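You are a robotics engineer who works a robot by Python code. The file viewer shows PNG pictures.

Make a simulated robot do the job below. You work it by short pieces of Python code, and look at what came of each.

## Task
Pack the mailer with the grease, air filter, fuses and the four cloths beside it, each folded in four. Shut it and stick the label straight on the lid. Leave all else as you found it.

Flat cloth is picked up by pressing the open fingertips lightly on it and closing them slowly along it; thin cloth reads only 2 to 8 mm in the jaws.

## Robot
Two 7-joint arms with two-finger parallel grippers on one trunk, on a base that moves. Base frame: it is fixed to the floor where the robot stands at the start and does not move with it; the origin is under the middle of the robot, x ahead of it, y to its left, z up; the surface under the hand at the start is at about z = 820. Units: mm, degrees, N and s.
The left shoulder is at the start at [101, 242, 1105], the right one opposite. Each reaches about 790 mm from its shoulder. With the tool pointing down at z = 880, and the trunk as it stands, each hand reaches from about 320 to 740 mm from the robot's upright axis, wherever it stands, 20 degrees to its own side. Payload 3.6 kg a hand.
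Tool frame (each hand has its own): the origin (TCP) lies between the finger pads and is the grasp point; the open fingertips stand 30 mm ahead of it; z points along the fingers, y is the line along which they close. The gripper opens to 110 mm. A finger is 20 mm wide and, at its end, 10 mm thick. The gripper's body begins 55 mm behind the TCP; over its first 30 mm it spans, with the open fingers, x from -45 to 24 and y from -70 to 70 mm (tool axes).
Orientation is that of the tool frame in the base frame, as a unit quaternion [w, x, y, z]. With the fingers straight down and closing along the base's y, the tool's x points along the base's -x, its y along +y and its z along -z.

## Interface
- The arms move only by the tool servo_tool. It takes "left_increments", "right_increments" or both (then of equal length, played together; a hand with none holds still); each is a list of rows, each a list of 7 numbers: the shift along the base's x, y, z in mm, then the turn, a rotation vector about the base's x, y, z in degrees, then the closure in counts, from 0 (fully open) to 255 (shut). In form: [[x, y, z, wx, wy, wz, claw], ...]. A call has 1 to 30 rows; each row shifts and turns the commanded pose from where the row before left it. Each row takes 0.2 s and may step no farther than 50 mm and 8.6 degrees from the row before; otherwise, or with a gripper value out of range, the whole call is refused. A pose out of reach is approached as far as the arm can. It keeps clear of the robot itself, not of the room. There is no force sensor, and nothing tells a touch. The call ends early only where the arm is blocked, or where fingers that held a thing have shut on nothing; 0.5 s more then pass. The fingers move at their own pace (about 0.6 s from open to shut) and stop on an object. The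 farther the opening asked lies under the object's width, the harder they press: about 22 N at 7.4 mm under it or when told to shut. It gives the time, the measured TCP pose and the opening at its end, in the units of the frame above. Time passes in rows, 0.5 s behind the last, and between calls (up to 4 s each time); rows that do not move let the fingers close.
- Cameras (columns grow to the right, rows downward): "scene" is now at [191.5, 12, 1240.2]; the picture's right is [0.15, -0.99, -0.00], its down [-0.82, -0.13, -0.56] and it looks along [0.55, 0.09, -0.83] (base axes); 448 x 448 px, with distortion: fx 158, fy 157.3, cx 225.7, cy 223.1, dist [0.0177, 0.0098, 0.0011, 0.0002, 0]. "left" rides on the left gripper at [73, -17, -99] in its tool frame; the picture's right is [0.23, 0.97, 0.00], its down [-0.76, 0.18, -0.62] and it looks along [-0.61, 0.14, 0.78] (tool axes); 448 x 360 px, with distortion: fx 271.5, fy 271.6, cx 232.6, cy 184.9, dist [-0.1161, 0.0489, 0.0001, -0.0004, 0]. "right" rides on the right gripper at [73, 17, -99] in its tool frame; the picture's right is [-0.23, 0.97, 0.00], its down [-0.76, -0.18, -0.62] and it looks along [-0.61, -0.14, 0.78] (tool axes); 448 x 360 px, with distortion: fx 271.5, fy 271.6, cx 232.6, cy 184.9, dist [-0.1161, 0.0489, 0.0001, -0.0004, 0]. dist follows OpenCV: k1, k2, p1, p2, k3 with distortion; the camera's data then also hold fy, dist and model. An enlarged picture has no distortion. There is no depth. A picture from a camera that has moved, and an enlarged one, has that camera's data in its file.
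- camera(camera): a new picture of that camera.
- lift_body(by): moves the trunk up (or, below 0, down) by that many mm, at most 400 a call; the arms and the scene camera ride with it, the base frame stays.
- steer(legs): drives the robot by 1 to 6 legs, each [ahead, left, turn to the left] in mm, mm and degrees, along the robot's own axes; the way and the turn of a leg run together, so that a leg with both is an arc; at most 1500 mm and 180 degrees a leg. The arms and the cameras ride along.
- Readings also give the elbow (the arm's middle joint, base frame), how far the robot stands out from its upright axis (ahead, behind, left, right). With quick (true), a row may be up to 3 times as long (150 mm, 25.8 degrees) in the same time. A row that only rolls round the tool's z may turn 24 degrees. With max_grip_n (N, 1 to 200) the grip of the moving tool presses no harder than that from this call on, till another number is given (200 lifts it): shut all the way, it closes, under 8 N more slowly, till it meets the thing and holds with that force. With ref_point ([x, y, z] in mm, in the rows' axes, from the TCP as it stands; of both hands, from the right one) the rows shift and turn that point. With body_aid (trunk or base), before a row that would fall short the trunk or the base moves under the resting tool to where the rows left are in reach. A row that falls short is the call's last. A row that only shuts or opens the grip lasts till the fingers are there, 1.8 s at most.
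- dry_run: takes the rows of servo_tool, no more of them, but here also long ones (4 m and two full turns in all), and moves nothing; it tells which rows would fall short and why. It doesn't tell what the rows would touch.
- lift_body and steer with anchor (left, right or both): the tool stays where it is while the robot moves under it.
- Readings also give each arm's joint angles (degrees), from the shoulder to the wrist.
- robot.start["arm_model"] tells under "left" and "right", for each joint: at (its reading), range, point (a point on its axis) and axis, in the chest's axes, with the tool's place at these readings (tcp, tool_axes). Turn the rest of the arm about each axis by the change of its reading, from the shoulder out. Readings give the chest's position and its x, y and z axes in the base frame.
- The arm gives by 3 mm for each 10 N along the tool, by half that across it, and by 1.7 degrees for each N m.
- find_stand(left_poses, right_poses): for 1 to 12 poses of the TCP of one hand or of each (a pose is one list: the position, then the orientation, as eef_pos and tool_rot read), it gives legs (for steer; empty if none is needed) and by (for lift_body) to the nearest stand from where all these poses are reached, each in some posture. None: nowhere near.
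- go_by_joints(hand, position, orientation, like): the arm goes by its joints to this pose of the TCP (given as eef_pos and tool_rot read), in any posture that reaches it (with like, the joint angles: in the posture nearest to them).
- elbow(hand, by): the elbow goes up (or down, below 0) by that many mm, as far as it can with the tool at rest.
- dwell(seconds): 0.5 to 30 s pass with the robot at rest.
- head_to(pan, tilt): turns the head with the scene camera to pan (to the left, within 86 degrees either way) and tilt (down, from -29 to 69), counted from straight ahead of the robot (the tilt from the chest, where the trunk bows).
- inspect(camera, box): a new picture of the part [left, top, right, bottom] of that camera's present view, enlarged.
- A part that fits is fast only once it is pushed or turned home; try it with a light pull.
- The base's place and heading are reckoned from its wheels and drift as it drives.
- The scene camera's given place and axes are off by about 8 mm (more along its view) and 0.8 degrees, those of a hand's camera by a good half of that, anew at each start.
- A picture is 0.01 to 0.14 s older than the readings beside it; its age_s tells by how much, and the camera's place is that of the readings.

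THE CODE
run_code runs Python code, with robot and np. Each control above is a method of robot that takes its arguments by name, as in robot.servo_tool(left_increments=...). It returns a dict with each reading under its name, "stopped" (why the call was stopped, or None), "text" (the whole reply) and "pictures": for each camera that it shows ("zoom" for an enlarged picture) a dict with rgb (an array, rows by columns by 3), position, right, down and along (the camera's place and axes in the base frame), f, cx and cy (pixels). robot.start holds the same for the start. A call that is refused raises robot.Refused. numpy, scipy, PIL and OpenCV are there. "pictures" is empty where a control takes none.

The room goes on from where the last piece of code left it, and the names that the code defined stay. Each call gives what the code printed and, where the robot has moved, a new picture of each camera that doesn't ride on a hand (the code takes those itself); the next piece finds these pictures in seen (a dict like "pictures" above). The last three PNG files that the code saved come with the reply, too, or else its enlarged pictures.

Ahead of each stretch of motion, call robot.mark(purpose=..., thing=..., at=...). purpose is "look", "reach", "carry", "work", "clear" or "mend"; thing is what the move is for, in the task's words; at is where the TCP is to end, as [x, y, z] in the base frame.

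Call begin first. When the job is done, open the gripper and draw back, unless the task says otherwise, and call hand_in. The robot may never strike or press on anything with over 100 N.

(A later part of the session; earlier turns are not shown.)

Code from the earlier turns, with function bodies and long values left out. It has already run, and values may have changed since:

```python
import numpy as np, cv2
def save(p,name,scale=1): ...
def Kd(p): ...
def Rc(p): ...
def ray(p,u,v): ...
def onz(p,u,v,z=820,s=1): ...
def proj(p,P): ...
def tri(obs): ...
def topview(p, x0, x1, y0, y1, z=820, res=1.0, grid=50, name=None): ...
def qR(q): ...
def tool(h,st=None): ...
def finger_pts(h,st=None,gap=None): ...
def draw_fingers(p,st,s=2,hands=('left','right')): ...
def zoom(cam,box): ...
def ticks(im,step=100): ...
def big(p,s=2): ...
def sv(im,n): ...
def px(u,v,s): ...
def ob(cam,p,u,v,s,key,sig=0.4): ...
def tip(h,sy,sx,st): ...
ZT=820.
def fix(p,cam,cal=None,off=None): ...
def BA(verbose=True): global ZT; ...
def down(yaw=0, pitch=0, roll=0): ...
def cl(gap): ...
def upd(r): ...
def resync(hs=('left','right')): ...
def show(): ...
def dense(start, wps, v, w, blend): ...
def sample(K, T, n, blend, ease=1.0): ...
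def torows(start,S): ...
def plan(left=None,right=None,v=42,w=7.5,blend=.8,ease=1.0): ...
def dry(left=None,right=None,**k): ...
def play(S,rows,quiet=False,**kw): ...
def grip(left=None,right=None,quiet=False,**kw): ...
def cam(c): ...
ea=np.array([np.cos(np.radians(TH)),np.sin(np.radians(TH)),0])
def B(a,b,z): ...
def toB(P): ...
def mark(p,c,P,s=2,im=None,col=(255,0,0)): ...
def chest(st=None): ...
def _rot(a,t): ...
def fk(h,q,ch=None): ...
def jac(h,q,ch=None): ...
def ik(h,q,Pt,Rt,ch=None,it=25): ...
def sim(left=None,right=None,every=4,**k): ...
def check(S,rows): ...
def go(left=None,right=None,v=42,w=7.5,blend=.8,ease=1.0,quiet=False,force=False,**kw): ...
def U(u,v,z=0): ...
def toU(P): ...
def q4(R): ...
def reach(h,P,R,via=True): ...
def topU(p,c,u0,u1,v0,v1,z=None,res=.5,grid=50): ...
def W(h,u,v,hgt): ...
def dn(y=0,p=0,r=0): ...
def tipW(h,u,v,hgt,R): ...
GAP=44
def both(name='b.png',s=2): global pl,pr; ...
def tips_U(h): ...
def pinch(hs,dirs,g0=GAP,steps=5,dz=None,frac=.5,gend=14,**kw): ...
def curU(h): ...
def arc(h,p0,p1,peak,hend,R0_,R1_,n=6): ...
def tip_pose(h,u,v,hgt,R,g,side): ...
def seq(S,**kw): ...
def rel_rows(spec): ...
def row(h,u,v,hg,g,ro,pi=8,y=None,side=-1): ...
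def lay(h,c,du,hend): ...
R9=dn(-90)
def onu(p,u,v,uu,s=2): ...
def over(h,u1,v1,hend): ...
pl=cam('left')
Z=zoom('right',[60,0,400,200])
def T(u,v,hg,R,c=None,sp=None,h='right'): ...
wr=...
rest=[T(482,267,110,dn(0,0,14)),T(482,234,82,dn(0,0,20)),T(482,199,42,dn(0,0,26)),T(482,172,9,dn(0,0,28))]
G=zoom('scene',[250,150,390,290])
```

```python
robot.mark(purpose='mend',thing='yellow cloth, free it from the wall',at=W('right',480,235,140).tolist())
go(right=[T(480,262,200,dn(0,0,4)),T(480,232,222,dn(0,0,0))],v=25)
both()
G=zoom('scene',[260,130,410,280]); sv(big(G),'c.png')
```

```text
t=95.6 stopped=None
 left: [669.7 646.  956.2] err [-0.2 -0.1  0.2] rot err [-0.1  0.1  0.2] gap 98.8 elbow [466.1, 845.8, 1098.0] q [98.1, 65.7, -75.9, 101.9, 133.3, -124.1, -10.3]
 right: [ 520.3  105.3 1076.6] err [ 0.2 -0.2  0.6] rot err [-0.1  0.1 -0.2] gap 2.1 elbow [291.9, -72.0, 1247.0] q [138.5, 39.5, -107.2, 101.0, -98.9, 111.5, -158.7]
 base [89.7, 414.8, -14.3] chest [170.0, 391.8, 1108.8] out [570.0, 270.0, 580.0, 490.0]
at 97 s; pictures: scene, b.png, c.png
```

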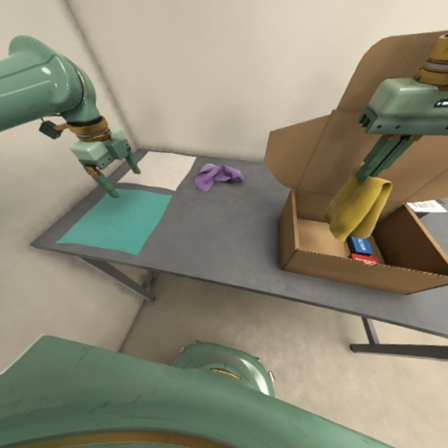

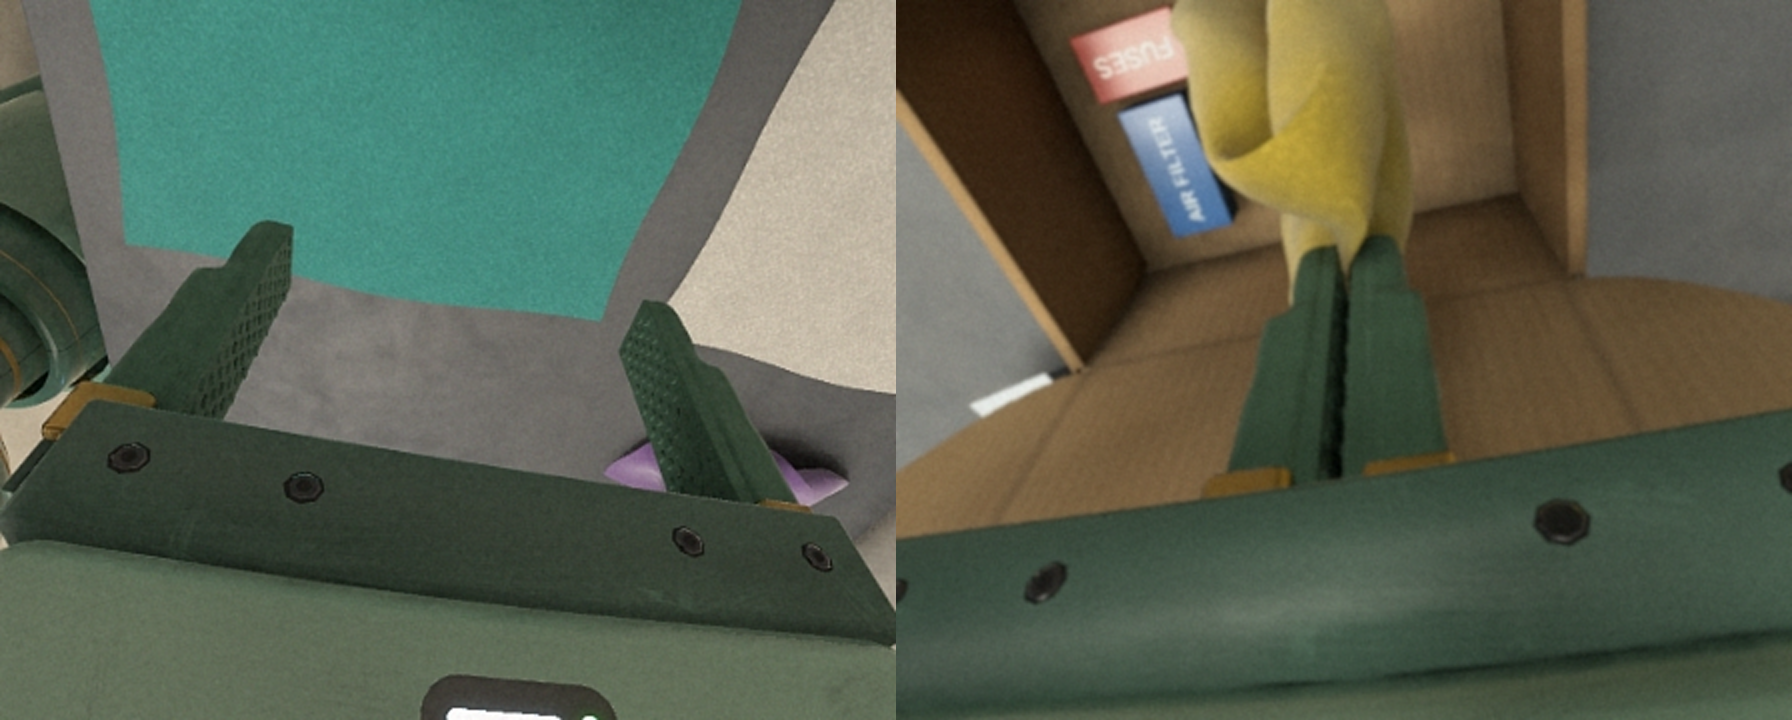

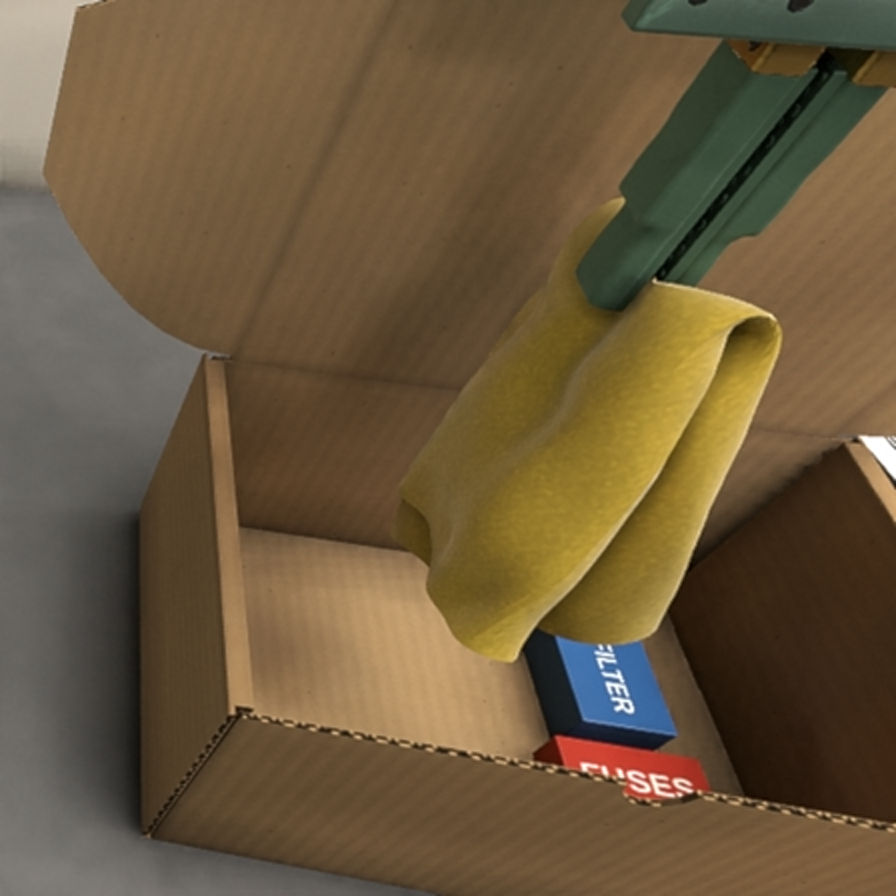

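```python
robot.mark(purpose='carry',thing='yellow cloth, folded in four',at=W('right',482,172,8).tolist())
wr=[T(482,245,170,dn(0,0,3)),T(482,284,138,dn(0,0,6)),T(482,270,114,dn(0,0,12)),T(482,234,84,dn(0,0,19)),T(482,199,44,dn(0,0,25)),T(482,172,12,dn(0,0,28))]
go(right=wr,v=20,blend=.5)
pr=cam('right'); sv(big(pr),'b.png')
G=zoom('scene',[270,170,400,300]); sv(big(G),'c.png')
```

```text
t=100.7 stopped=None
 left: [669.3 646.  956.6] err [-0.6 -0.1  0.6] rot err [-0.1  0.1  0.2] gap 98.8 elbow [466.1, 845.8, 1098.0] q [98.1, 65.7, -75.9, 101.9, 133.3, -124.1, -10.3]
 right: [504.1  32.1 863.4] err [ 0.2 -1.1  0.9] rot err [-0.   0.   0.2] gap 2.1 elbow [216.2, -148.0, 1095.0] q [101.5, 64.4, -101.4, 103.7, -89.4, 72.4, -169.5]
 base [89.6, 414.8, -14.3] chest [169.6, 391.7, 1108.9] out [570.0, 270.0, 580.0, 580.0]
at 101 s; pictures: scene, b.png, c.png
```

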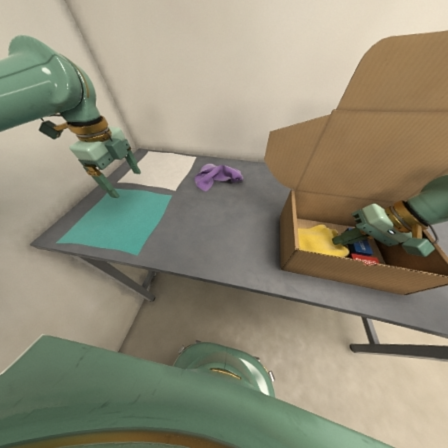

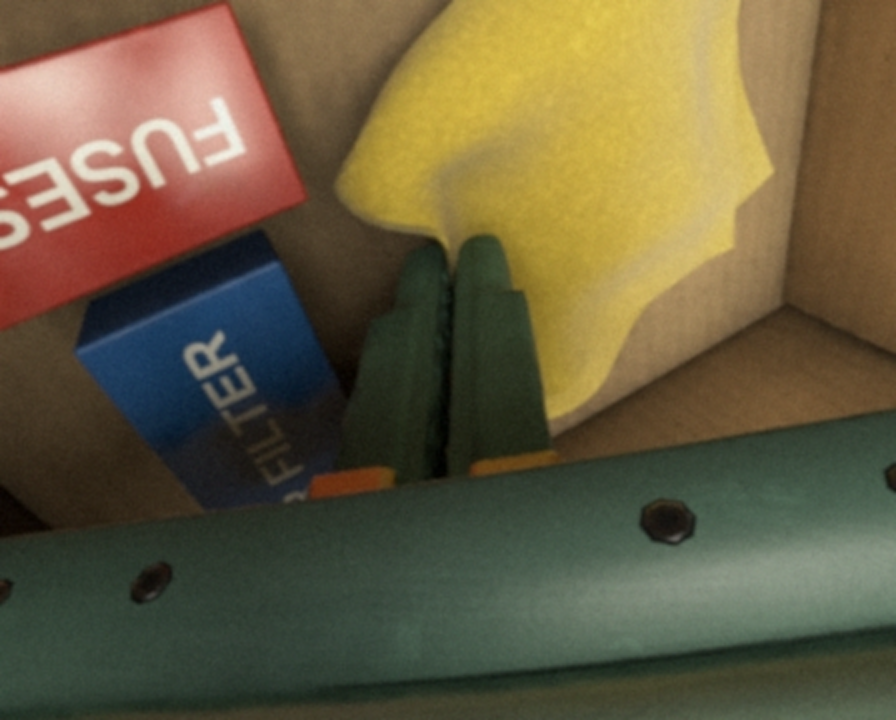

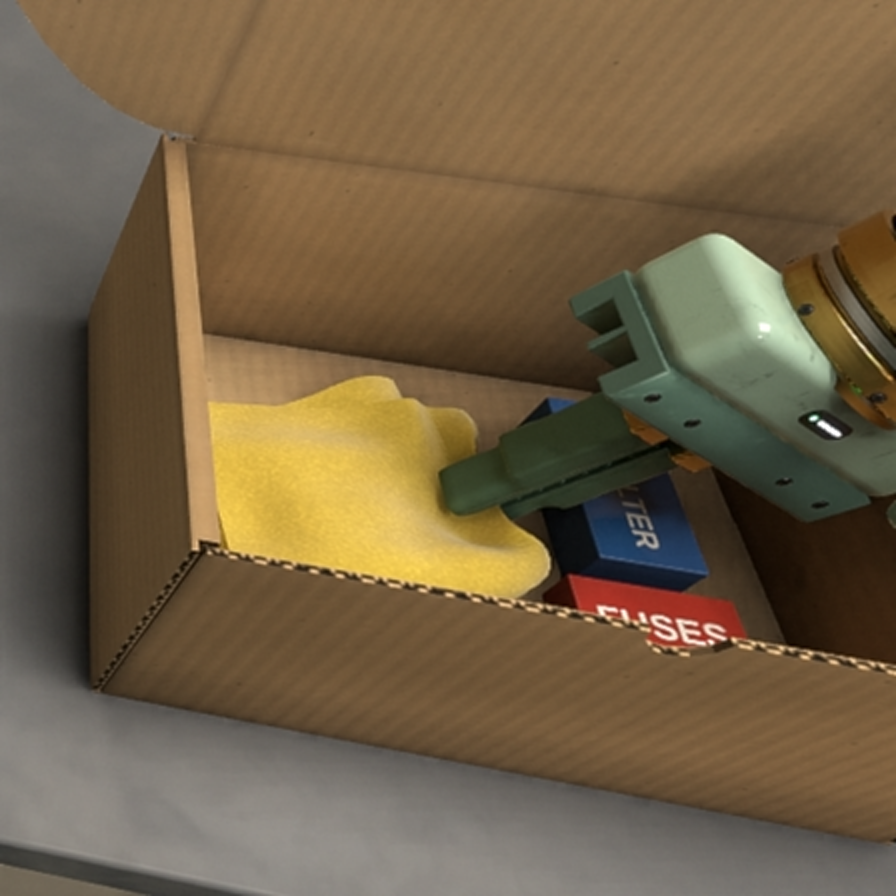

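```python
robot.mark(purpose='clear',thing='yellow cloth',at=W('right',450,230,150).tolist())
S={'right':[row('right',482,173,14,14,24,0,y=0,side=1),row('right',482,173,17,20,20,0,y=0,side=1),row('right',482,170,24,22,18,0,y=0,side=1)]}
seq(S,quiet=True)
go(right=[T(482,150,60,dn(0,0,12)),T(455,205,160,dn(-5,0,0),cl(44))],v=35)
pr=cam('right'); sv(big(pr),'b.png')
G=zoom('scene',[270,170,400,300]); sv(big(G),'c.png')
sv(topU(pr,'right',360,580,30,330,z=ZT+10,res=.35),'a.png')
```

```text
t=103.8 stopped=None
 left: [669.5 645.9 956.4] err [-0.4 -0.2  0.4] rot err [-0.1  0.1  0.2] gap 98.8 elbow [466.1, 845.8, 1098.0] q [98.1, 65.7, -75.9, 101.9, 133.3, -124.1, -10.3]
 right: [ 488.9   84.7 1014.4] err [-0.4 -0.8  0.4] rot err [ 0.2 -0.  -0.1] gap 42.3 elbow [271.9, -108.1, 1201.0] q [130.0, 48.9, -104.5, 113.0, -106.0, 107.8, -148.0]
 base [89.6, 414.8, -14.3] chest [169.8, 391.7, 1108.8] out [570.0, 270.0, 580.0, 530.0]
at 104 s; pictures: scene, b.png, c.png, a.png
```

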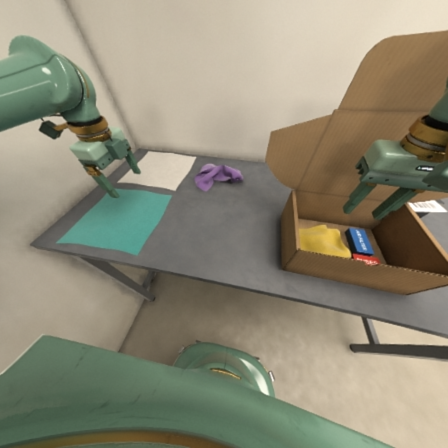

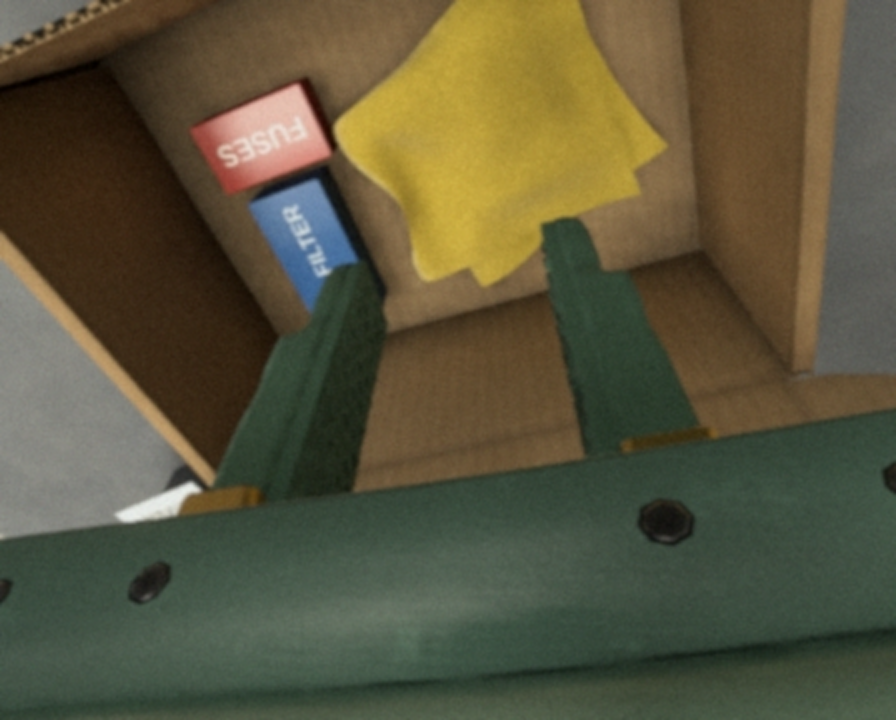

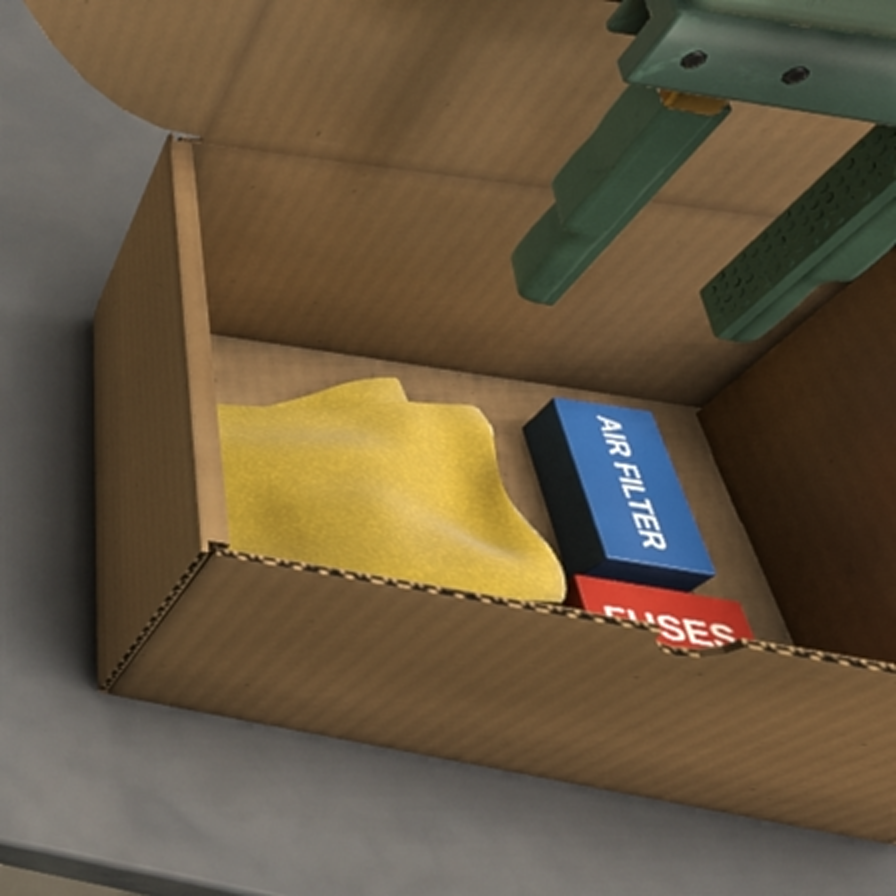

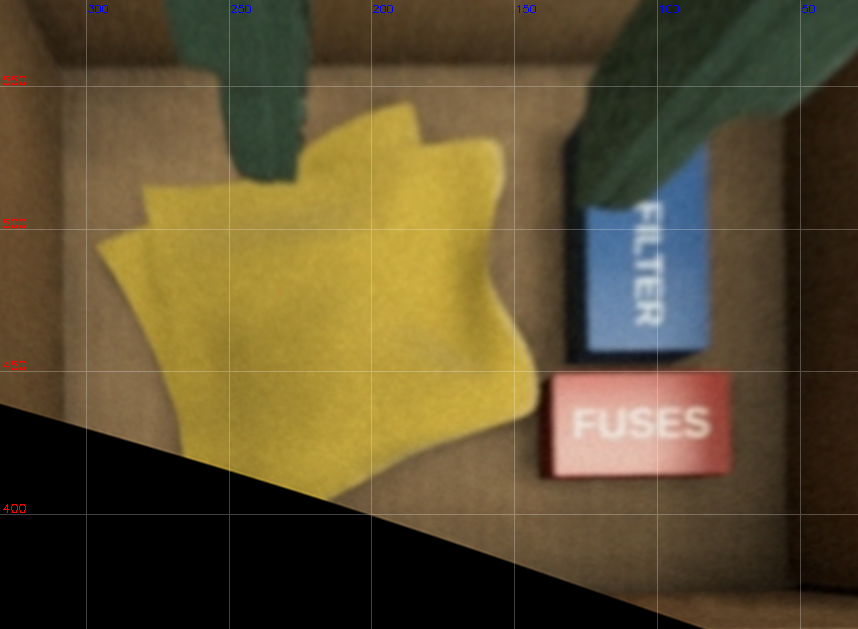

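```python
robot.mark(purpose='reach',thing='teal cloth',at=W('left',454,738,0).tolist())
go(left=[(W('left',454,738,20),R9,cl(110)),(W('left',454,738,-2.5),R9,None,10)],right=[T(425,235,175,dn(-12),cl(44))],v=30)
both()
Z=zoom('right',[130,0,400,216]); sv(big(Z),'a.png')
sv(topU(pr,'right',360,580,30,330,z=ZT+10,res=.35),'c.png')
```

```text
t=105.5 stopped=None
 left: [622.2 603.8 846.3] err [-0.  -0.7  2.8] rot err [ 0.3  0.2 -0. ] gap 109.8 elbow [463.1, 844.0, 1054.0] q [82.5, 64.6, -77.7, 112.9, 113.4, -106.5, -8.3]
 right: [ 467.2  121.4 1029.8] err [-0.3 -0.5  0.8] rot err [-0.1  0.  -0. ] gap 42.3 elbow [281.1, -100.0, 1209.8] q [130.7, 46.3, -100.5, 117.9, -104.1, 109.6, -133.8]
 base [89.6, 414.8, -14.3] chest [169.3, 391.5, 1108.9] out [540.0, 270.0, 580.0, 510.0]
at 106 s; pictures: scene, b.png, a.png, c.png
```

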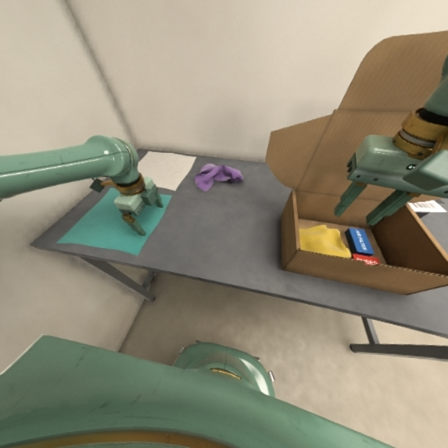

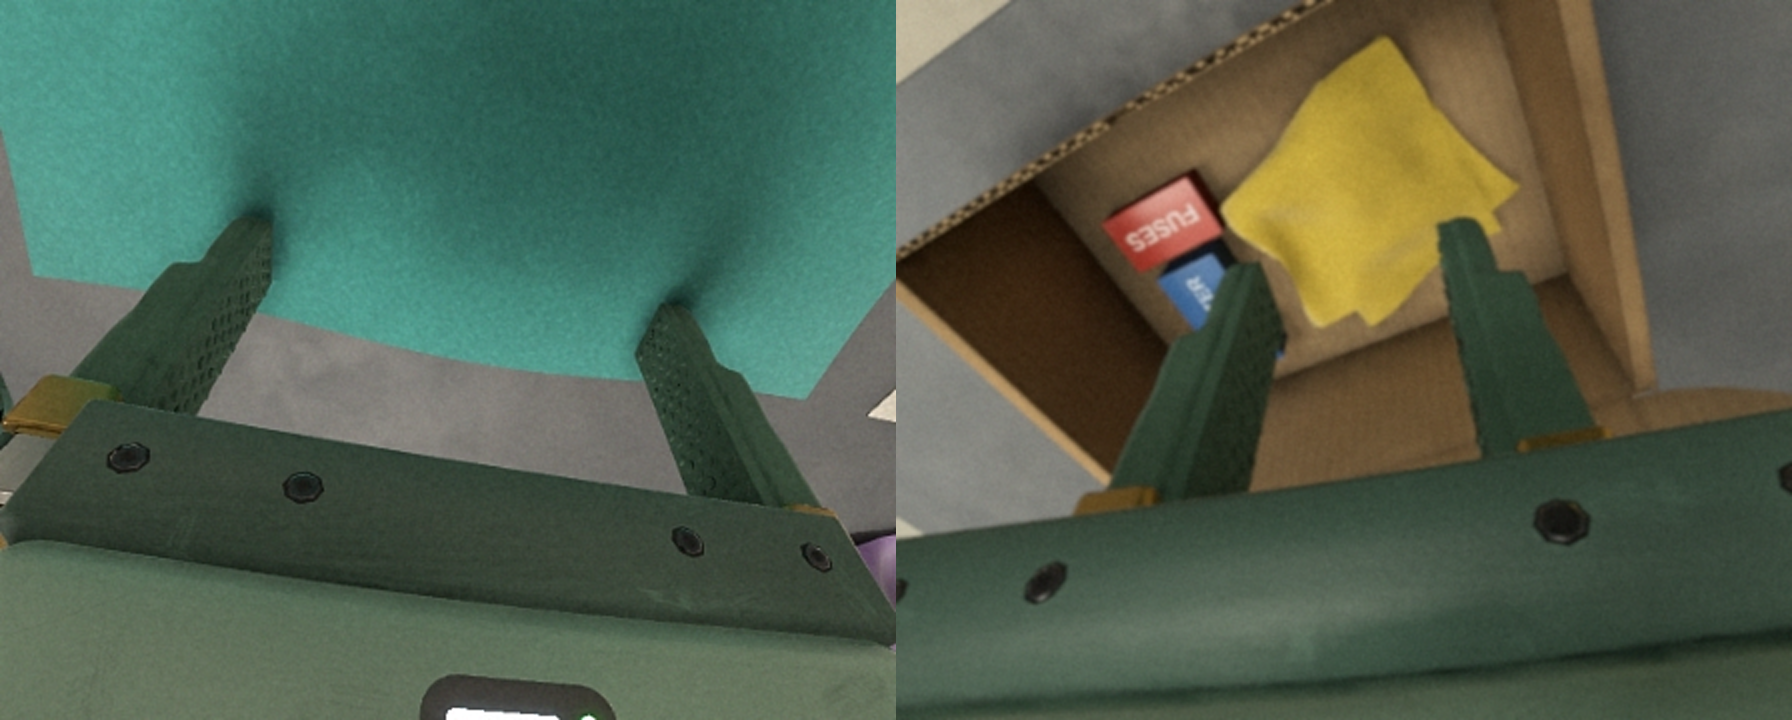

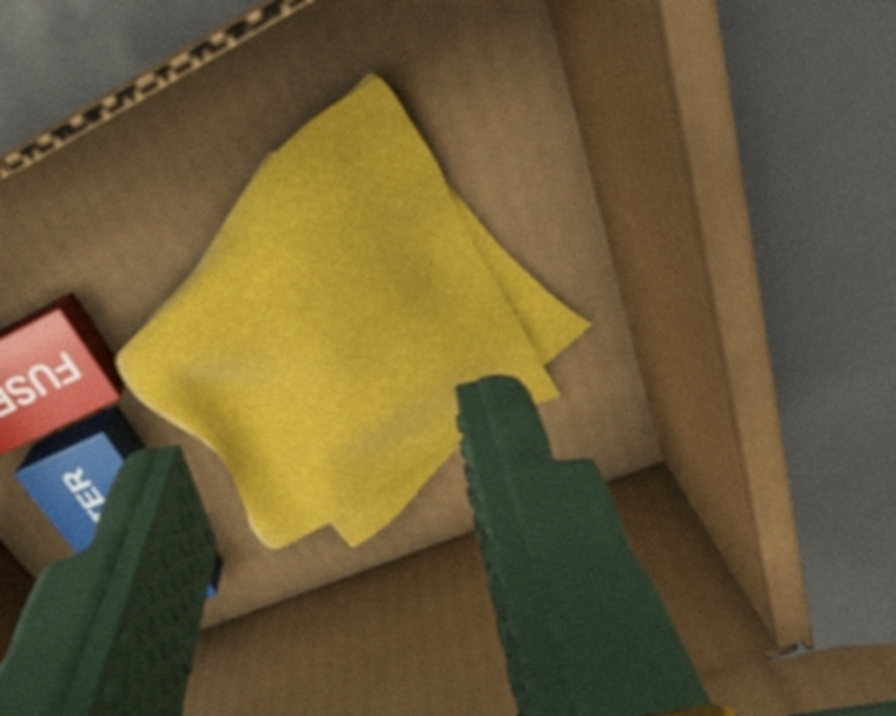

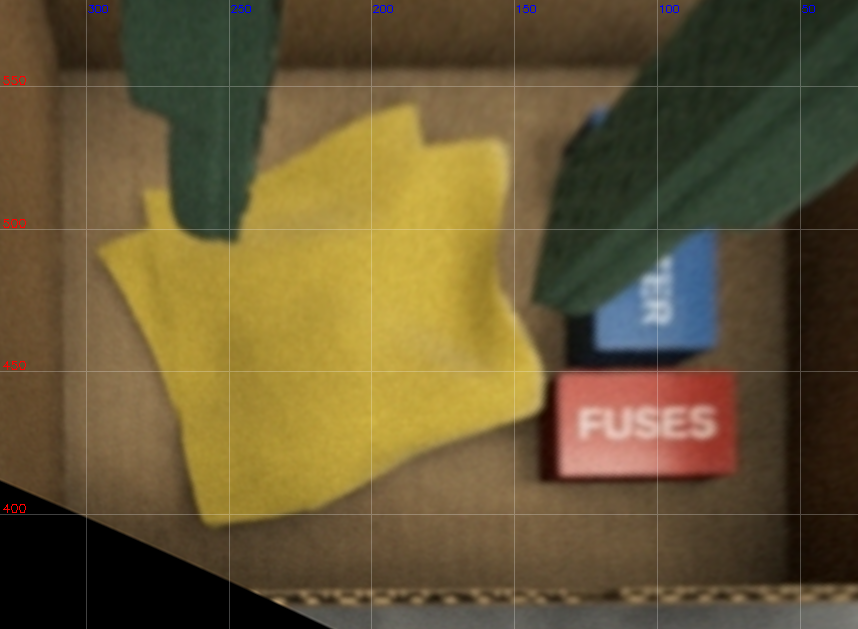

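```python
robot.mark(purpose='carry',thing='teal cloth, slide it to the folding spot',at=W('left',456,472,0).tolist())
go(left=[(W('left',456,472,-3),None,None)],v=24,ease=1.5)
both()
G=zoom('scene',[110,150,280,320]); sv(big(G),'c.png')
```

```text
t=108.5 stopped=None
 left: [559.  345.7 845.9] err [ 0.1 -0.4  2.9] rot err [ 0.1  0.1 -0. ] gap 110.0 elbow [554.2, 635.0, 1037.0] q [89.8, 22.0, -86.7, 102.8, 113.8, -111.2, 26.7]
 right: [ 467.6  121.1 1029.6] err [ 0.1 -0.8  0.6] rot err [-0.1  0.  -0. ] gap 42.3 elbow [281.1, -100.0, 1209.8] q [130.8, 46.4, -100.5, 117.9, -104.1, 109.6, -133.9]
 base [89.6, 414.8, -14.3] chest [169.6, 391.4, 1108.7] out [540.0, 270.0, 390.0, 510.0]
at 109 s; pictures: scene, b.png, c.png
```

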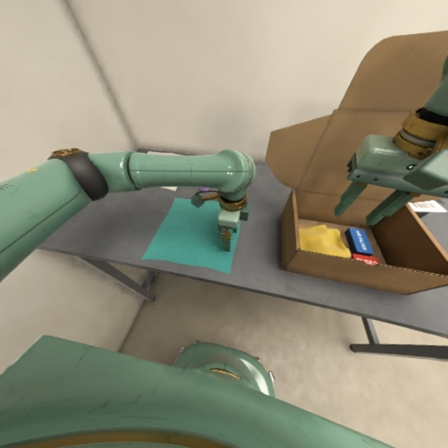

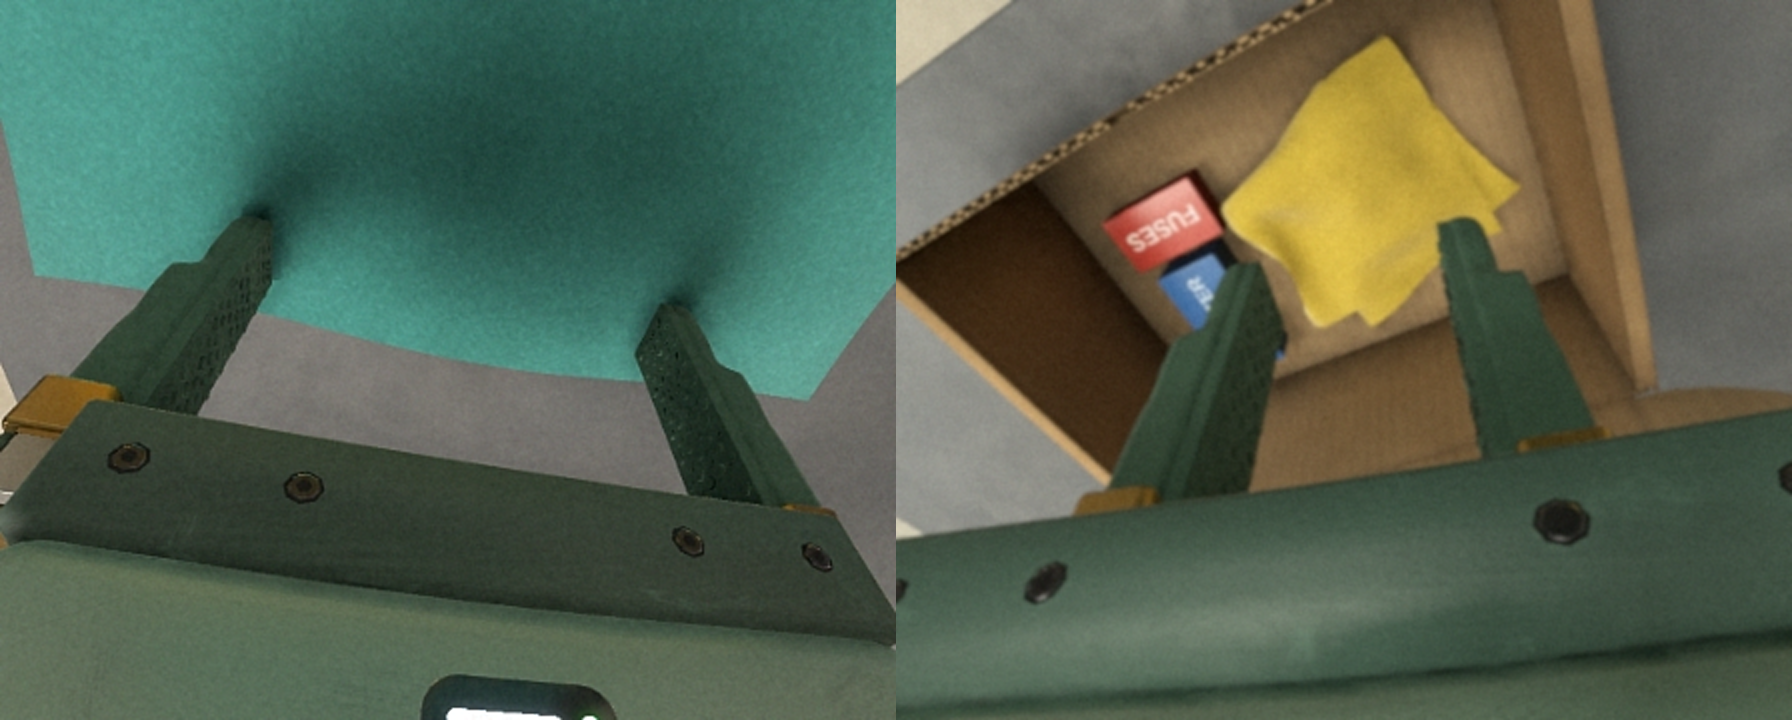

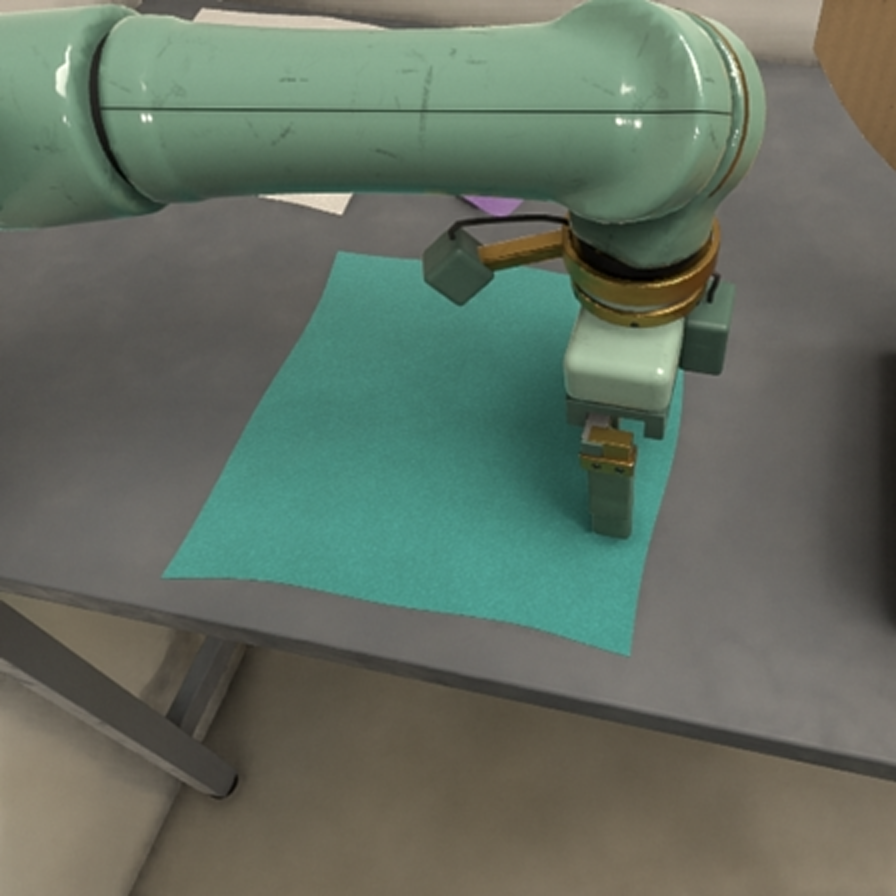

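```python
g=fix(G,'scene'); fl=fix(pl,'left')
NL=toU(onz(g,163,577,ZT+1.5,2))[:2]; FL=toU(onz(g,338,251,ZT+1.5,2))[:2]; NR=toU(onz(g,630,656,ZT+1.5,2))[:2]; FR=toU(onz(fl,808,400,ZT+1.5,2))[:2]
print(NL,FL,NR,FR,toU(onz(fl,34,274,ZT+1.5,2)))
def midpts(NL,FL,NR,FR,inset=30):
    mL=(NL+FL)/2; mR=(NR+FR)/2; e=(mL-mR)/np.linalg.norm(mL-mR)
    return mL-e*inset,mR+e*inset,-np.degrees(np.arctan2(e[0],e[1]))
pL,pR,yw=midpts(NL,FL,NR,FR); pL=pL+[2,0]; pR=pR+[2,0]; print(pL,pR,yw)
Rq=dn(yw-90)
cL=curU('left')
wl=[(W('left',cL[0],cL[1]+5,25),None,cl(100)),(W('left',pL[0],pL[1]-30,40),Rq,cl(GAP)),(W('left',*pL,22),Rq,None,20),(W('left',*pL,10),Rq,None,6),(W('left',*pL,-2.3),Rq,None,6)]
wr=[(W('right',430,400,160),dn(-60),cl(GAP)),(W('right',*pR,60),Rq,None),(W('right',*pR,12),Rq,None),(W('right',*pR,-.8),Rq,None,8)]
sim(left=wl,right=wr,every=3); dry(left=wl,right=wr)
```

```text
[320.4 697.8] [572.  707.1] [330.5 449. ] [576.9 459.9] [331.9 452.5 820.4]
[449.1 672.5] [454.8 484.4] 1.7336422061460097
l 2 [571. 402. 876.] q [  93.   33.  -85.  110.  119. -113.   25.] elb [ 550.  691. 1058.] err 0.0
l 5 [591. 500. 883.] q [  91.   50.  -82.  117.  120. -113.   15.] elb [ 515.  779. 1063.] err 0.0
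l 8 [601. 541. 865.] q [  87.   57.  -80.  117.  117. -111.    7.] elb [ 493.  810. 1055.] err 0.2
l 11 [601. 542. 850.] q [  85.   56.  -80.  116.  114. -109.    6.] elb [ 491.  810. 1047.] err 0.0
l 13 [601. 542. 844.] q [  84.   56.  -80.  116.  112. -108.    5.] elb [ 491.  809. 1044.] err 0.0
r 2 [ 484.  181. 1023.] q [ 126.   36.  -97.  114. -104.  108. -107.] elb [ 329.  -63. 1209.] err 0.1
r 5 [ 506.  257. 1016.] q [ 123.   22.  -93.  107. -106.  108.  -78.] elb [ 380.   -4. 1203.] err 0.0
r 8 [538. 323. 958.] q [ 114.    9.  -94.   96. -112.  104.  -51.] elb [ 421.   58. 1162.] err 0.2
r 11 [558. 356. 868.] q [ 103.    1.  -99.   86. -119.   98.  -37.] elb [ 436.   97. 1101.] err 0.0
r 13 [558. 356. 853.] q [ 102.    1. -100.   86. -120.   96.  -36.] elb [ 436.   98. 1092.] err 0.0
14 rows: every row is in reach
at 109 s; pictures: scene
```

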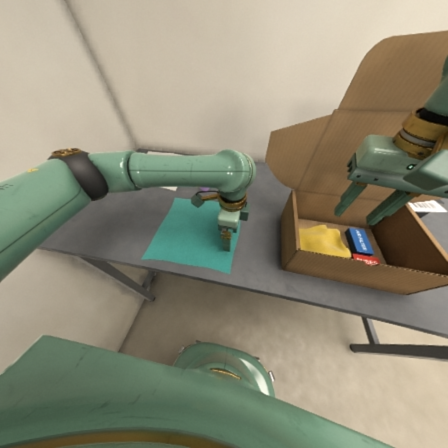

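```python
robot.mark(purpose='reach',thing='teal cloth, middle line',at=W('right',*pR,0).tolist())
go(left=wl,right=wr)
robot.mark(purpose='work',thing='teal cloth, first fold',at=W('right',505,484,135).tolist())
r=pinch(('left','right'),dict(left=ea,right=ea),frac=0)
def lift2(pL,pR,u1,hg):
    return dict(left=[(W('left',*pL,45),None,None),(W('left',pL[0]+8,pL[1],105),None,None),(W('left',u1,pL[1],hg),R9,None)],
                right=[(W('right',*pR,45),None,None),(W('right',pR[0]+8,pR[1],105),None,None),(W('right',u1,pR[1],hg),R9,None)])
go(**lift2(pL,pR,508,128),v=26)
both()
G=zoom('scene',[120,110,290,280]); sv(big(G),'c.png')
```

```text
t=111.5 stopped=None
 left: [600.8 542.2 846.3] err [-0.6  0.   2.6] rot err [ 0.3 -0.  -0. ] gap 43.8 elbow [493.1, 810.0, 1048.1] q [85.5, 56.4, -81.4, 116.3, 113.1, -108.1, 5.8]
 right: [556.9 356.  855.7] err [-0.7 -0.4  2.5] rot err [ 0.2 -0.   0.1] gap 42.1 elbow [436.0, 97.8, 1098.9] q [103.3, 0.8, -100.8, 86.3, -117.6, 94.7, -35.2]
 base [89.6, 414.8, -14.3] chest [169.6, 391.7, 1108.1] out [520.0, 270.0, 550.0, 300.0]
t=119.1 stopped=None
 left: [600.7 541.3 846.1] err [-0.7 -0.9  2.4] rot err [-0.1  0.3  0.3] gap 1.9 elbow [493.1, 810.0, 1048.1] q [85.4, 56.4, -81.2, 116.2, 113.3, -107.8, 5.9]
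 right: [557.2 355.9 855.7] err [-0.4 -0.5  2.5] rot err [ 0.1 -0.3 -0.2] gap 1.9 elbow [435.9, 97.1, 1099.1] q [103.3, 0.9, -100.8, 86.5, -117.8, 94.5, -34.7]
 base [89.7, 414.8, -14.3] chest [169.7, 391.7, 1108.0] out [520.0, 270.0, 550.0, 300.0]
t=121.2 stopped=None
 left: [658.1 527.1 975.7] err [-0.4 -0.6  1.7] rot err [ 0.1 -0.1 -0.1] gap 1.9 elbow [519.9, 776.9, 1115.1] q [104.5, 49.6, -80.7, 101.9, 136.5, -124.5, 6.3]
 right: [609.  342.8 983.2] err [-0.2 -0.6  1.2] rot err [ 0.1 -0.1  0.1] gap 1.9 elbow [430.1, 113.1, 1175.1] q [116.7, -1.6, -96.1, 71.7, -109.1, 106.8, -52.0]
 base [89.6, 414.8, -14.3] chest [169.9, 391.6, 1108.7] out [580.0, 270.0, 530.0, 300.0]
at 122 s; pictures: scene, b.png, c.png
```

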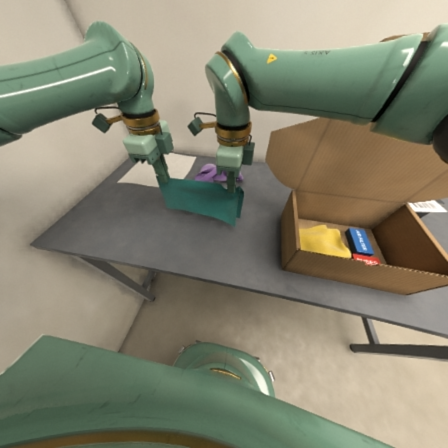

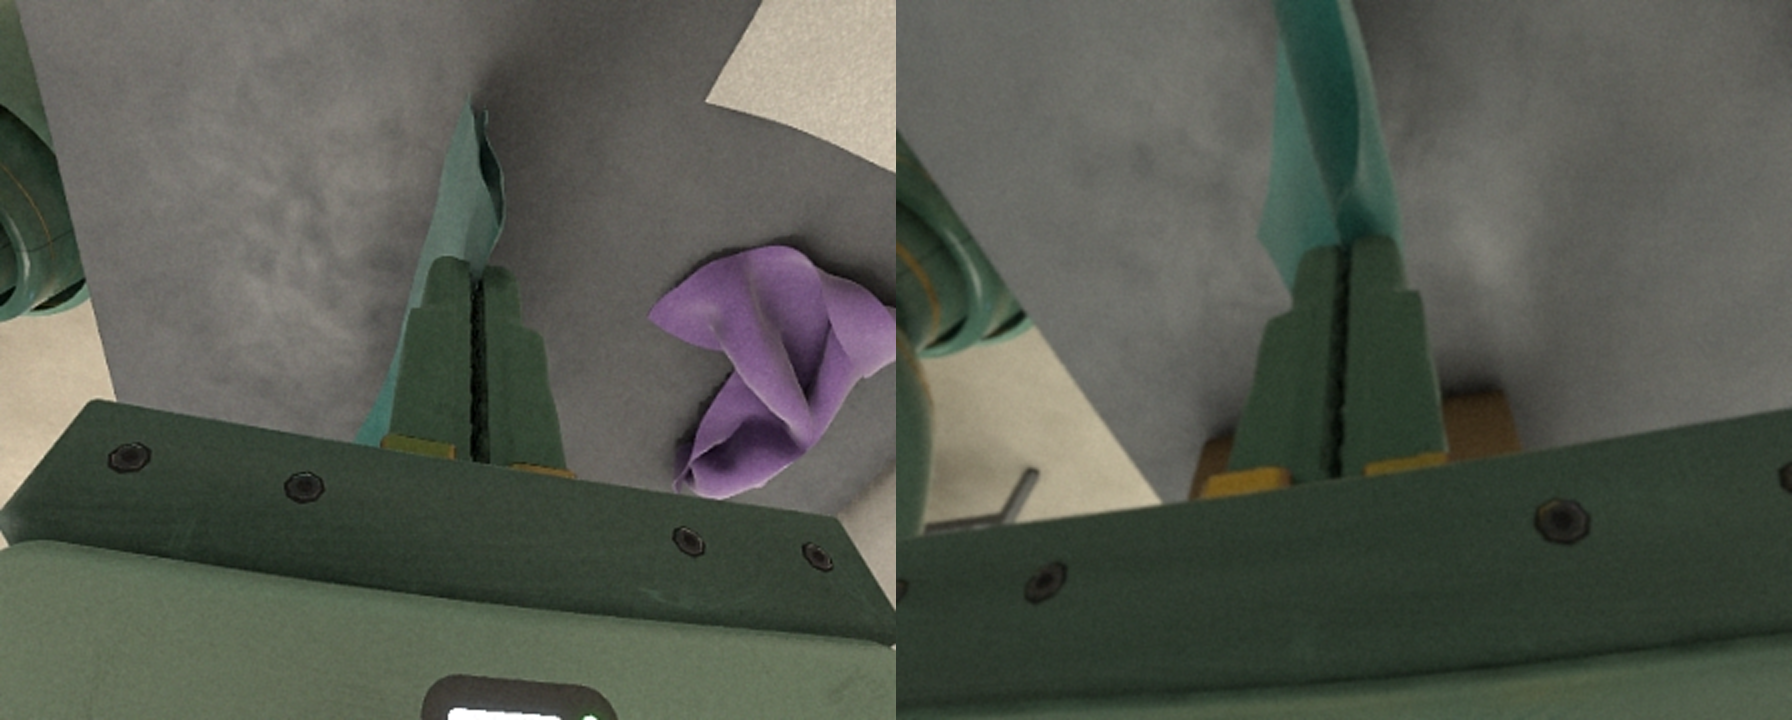

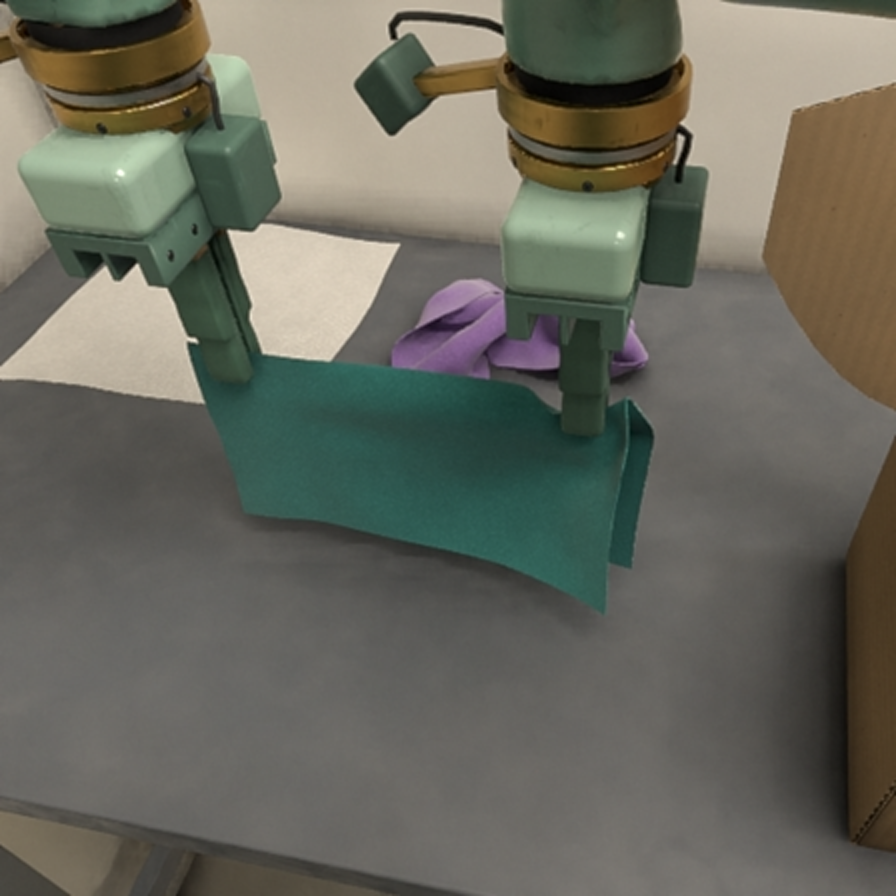

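```python
def laydown(h,u0,v):
    return [(W(h,u0-14,v,108),None,None),(W(h,u0-52,v,78),None,None),(W(h,u0-92,v,36),None,None),(W(h,u0-116,v,9),None,None)]
go(left=laydown('left',508,pL[1]),right=laydown('right',508,pR[1]),v=22,blend=.5)
both('a.png')
robot.mark(purpose='clear',thing='teal cloth',at=W('right',375,484,10).tolist())
S={h:[row(h,393.5-d,p[1],hg,g,0,0,y=-90,side=1) for g,d,hg in[(16,0,9),(30,2,9),(40,6,10)]] for h,p in(('left',pL),('right',pR))}
seq(S); both()
G=zoom('scene',[130,170,280,320]); sv(big(G),'c.png')
```

```text
t=125.1 stopped=None
 left: [545.  556.3 856.6] err [-1.1  0.1  1.6] rot err [-0.  -0.2 -0.2] gap 1.9 elbow [471.1, 836.1, 1054.0] q [84.2, 62.7, -80.7, 129.9, 113.5, -109.0, 11.7]
 right: [496.3 371.9 864.3] err [-0.4  0.1  1.3] rot err [-0.3  0.  -0.2] gap 1.9 elbow [435.0, 93.1, 1100.1] q [103.2, 1.7, -99.1, 99.6, -121.2, 97.6, -21.9]
 base [89.6, 414.8, -14.3] chest [169.8, 391.7, 1108.6] out [480.0, 270.0, 570.0, 300.0]
t=126.1 stopped=None
 left: [521.7 562.  857.3] err [-0.6 -0.2  1.3] rot err [-0.  -0.2 -0.2] gap 40.0 elbow [460.9, 846.0, 1055.9] q [83.7, 65.1, -81.1, 135.1, 112.8, -108.7, 14.4]
 right: [472.3 376.6 864.9] err [-0.7 -1.2  0.9] rot err [ 0.2 -0.  -0.1] gap 39.9 elbow [435.1, 92.0, 1099.1] q [102.8, 1.9, -98.7, 104.7, -122.4, 97.8, -17.0]
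 base [89.6, 414.8, -14.3] chest [169.8, 391.6, 1108.6] out [480.0, 270.0, 580.0, 300.0]
at 126 s; pictures: scene, a.png, b.png, c.png
```

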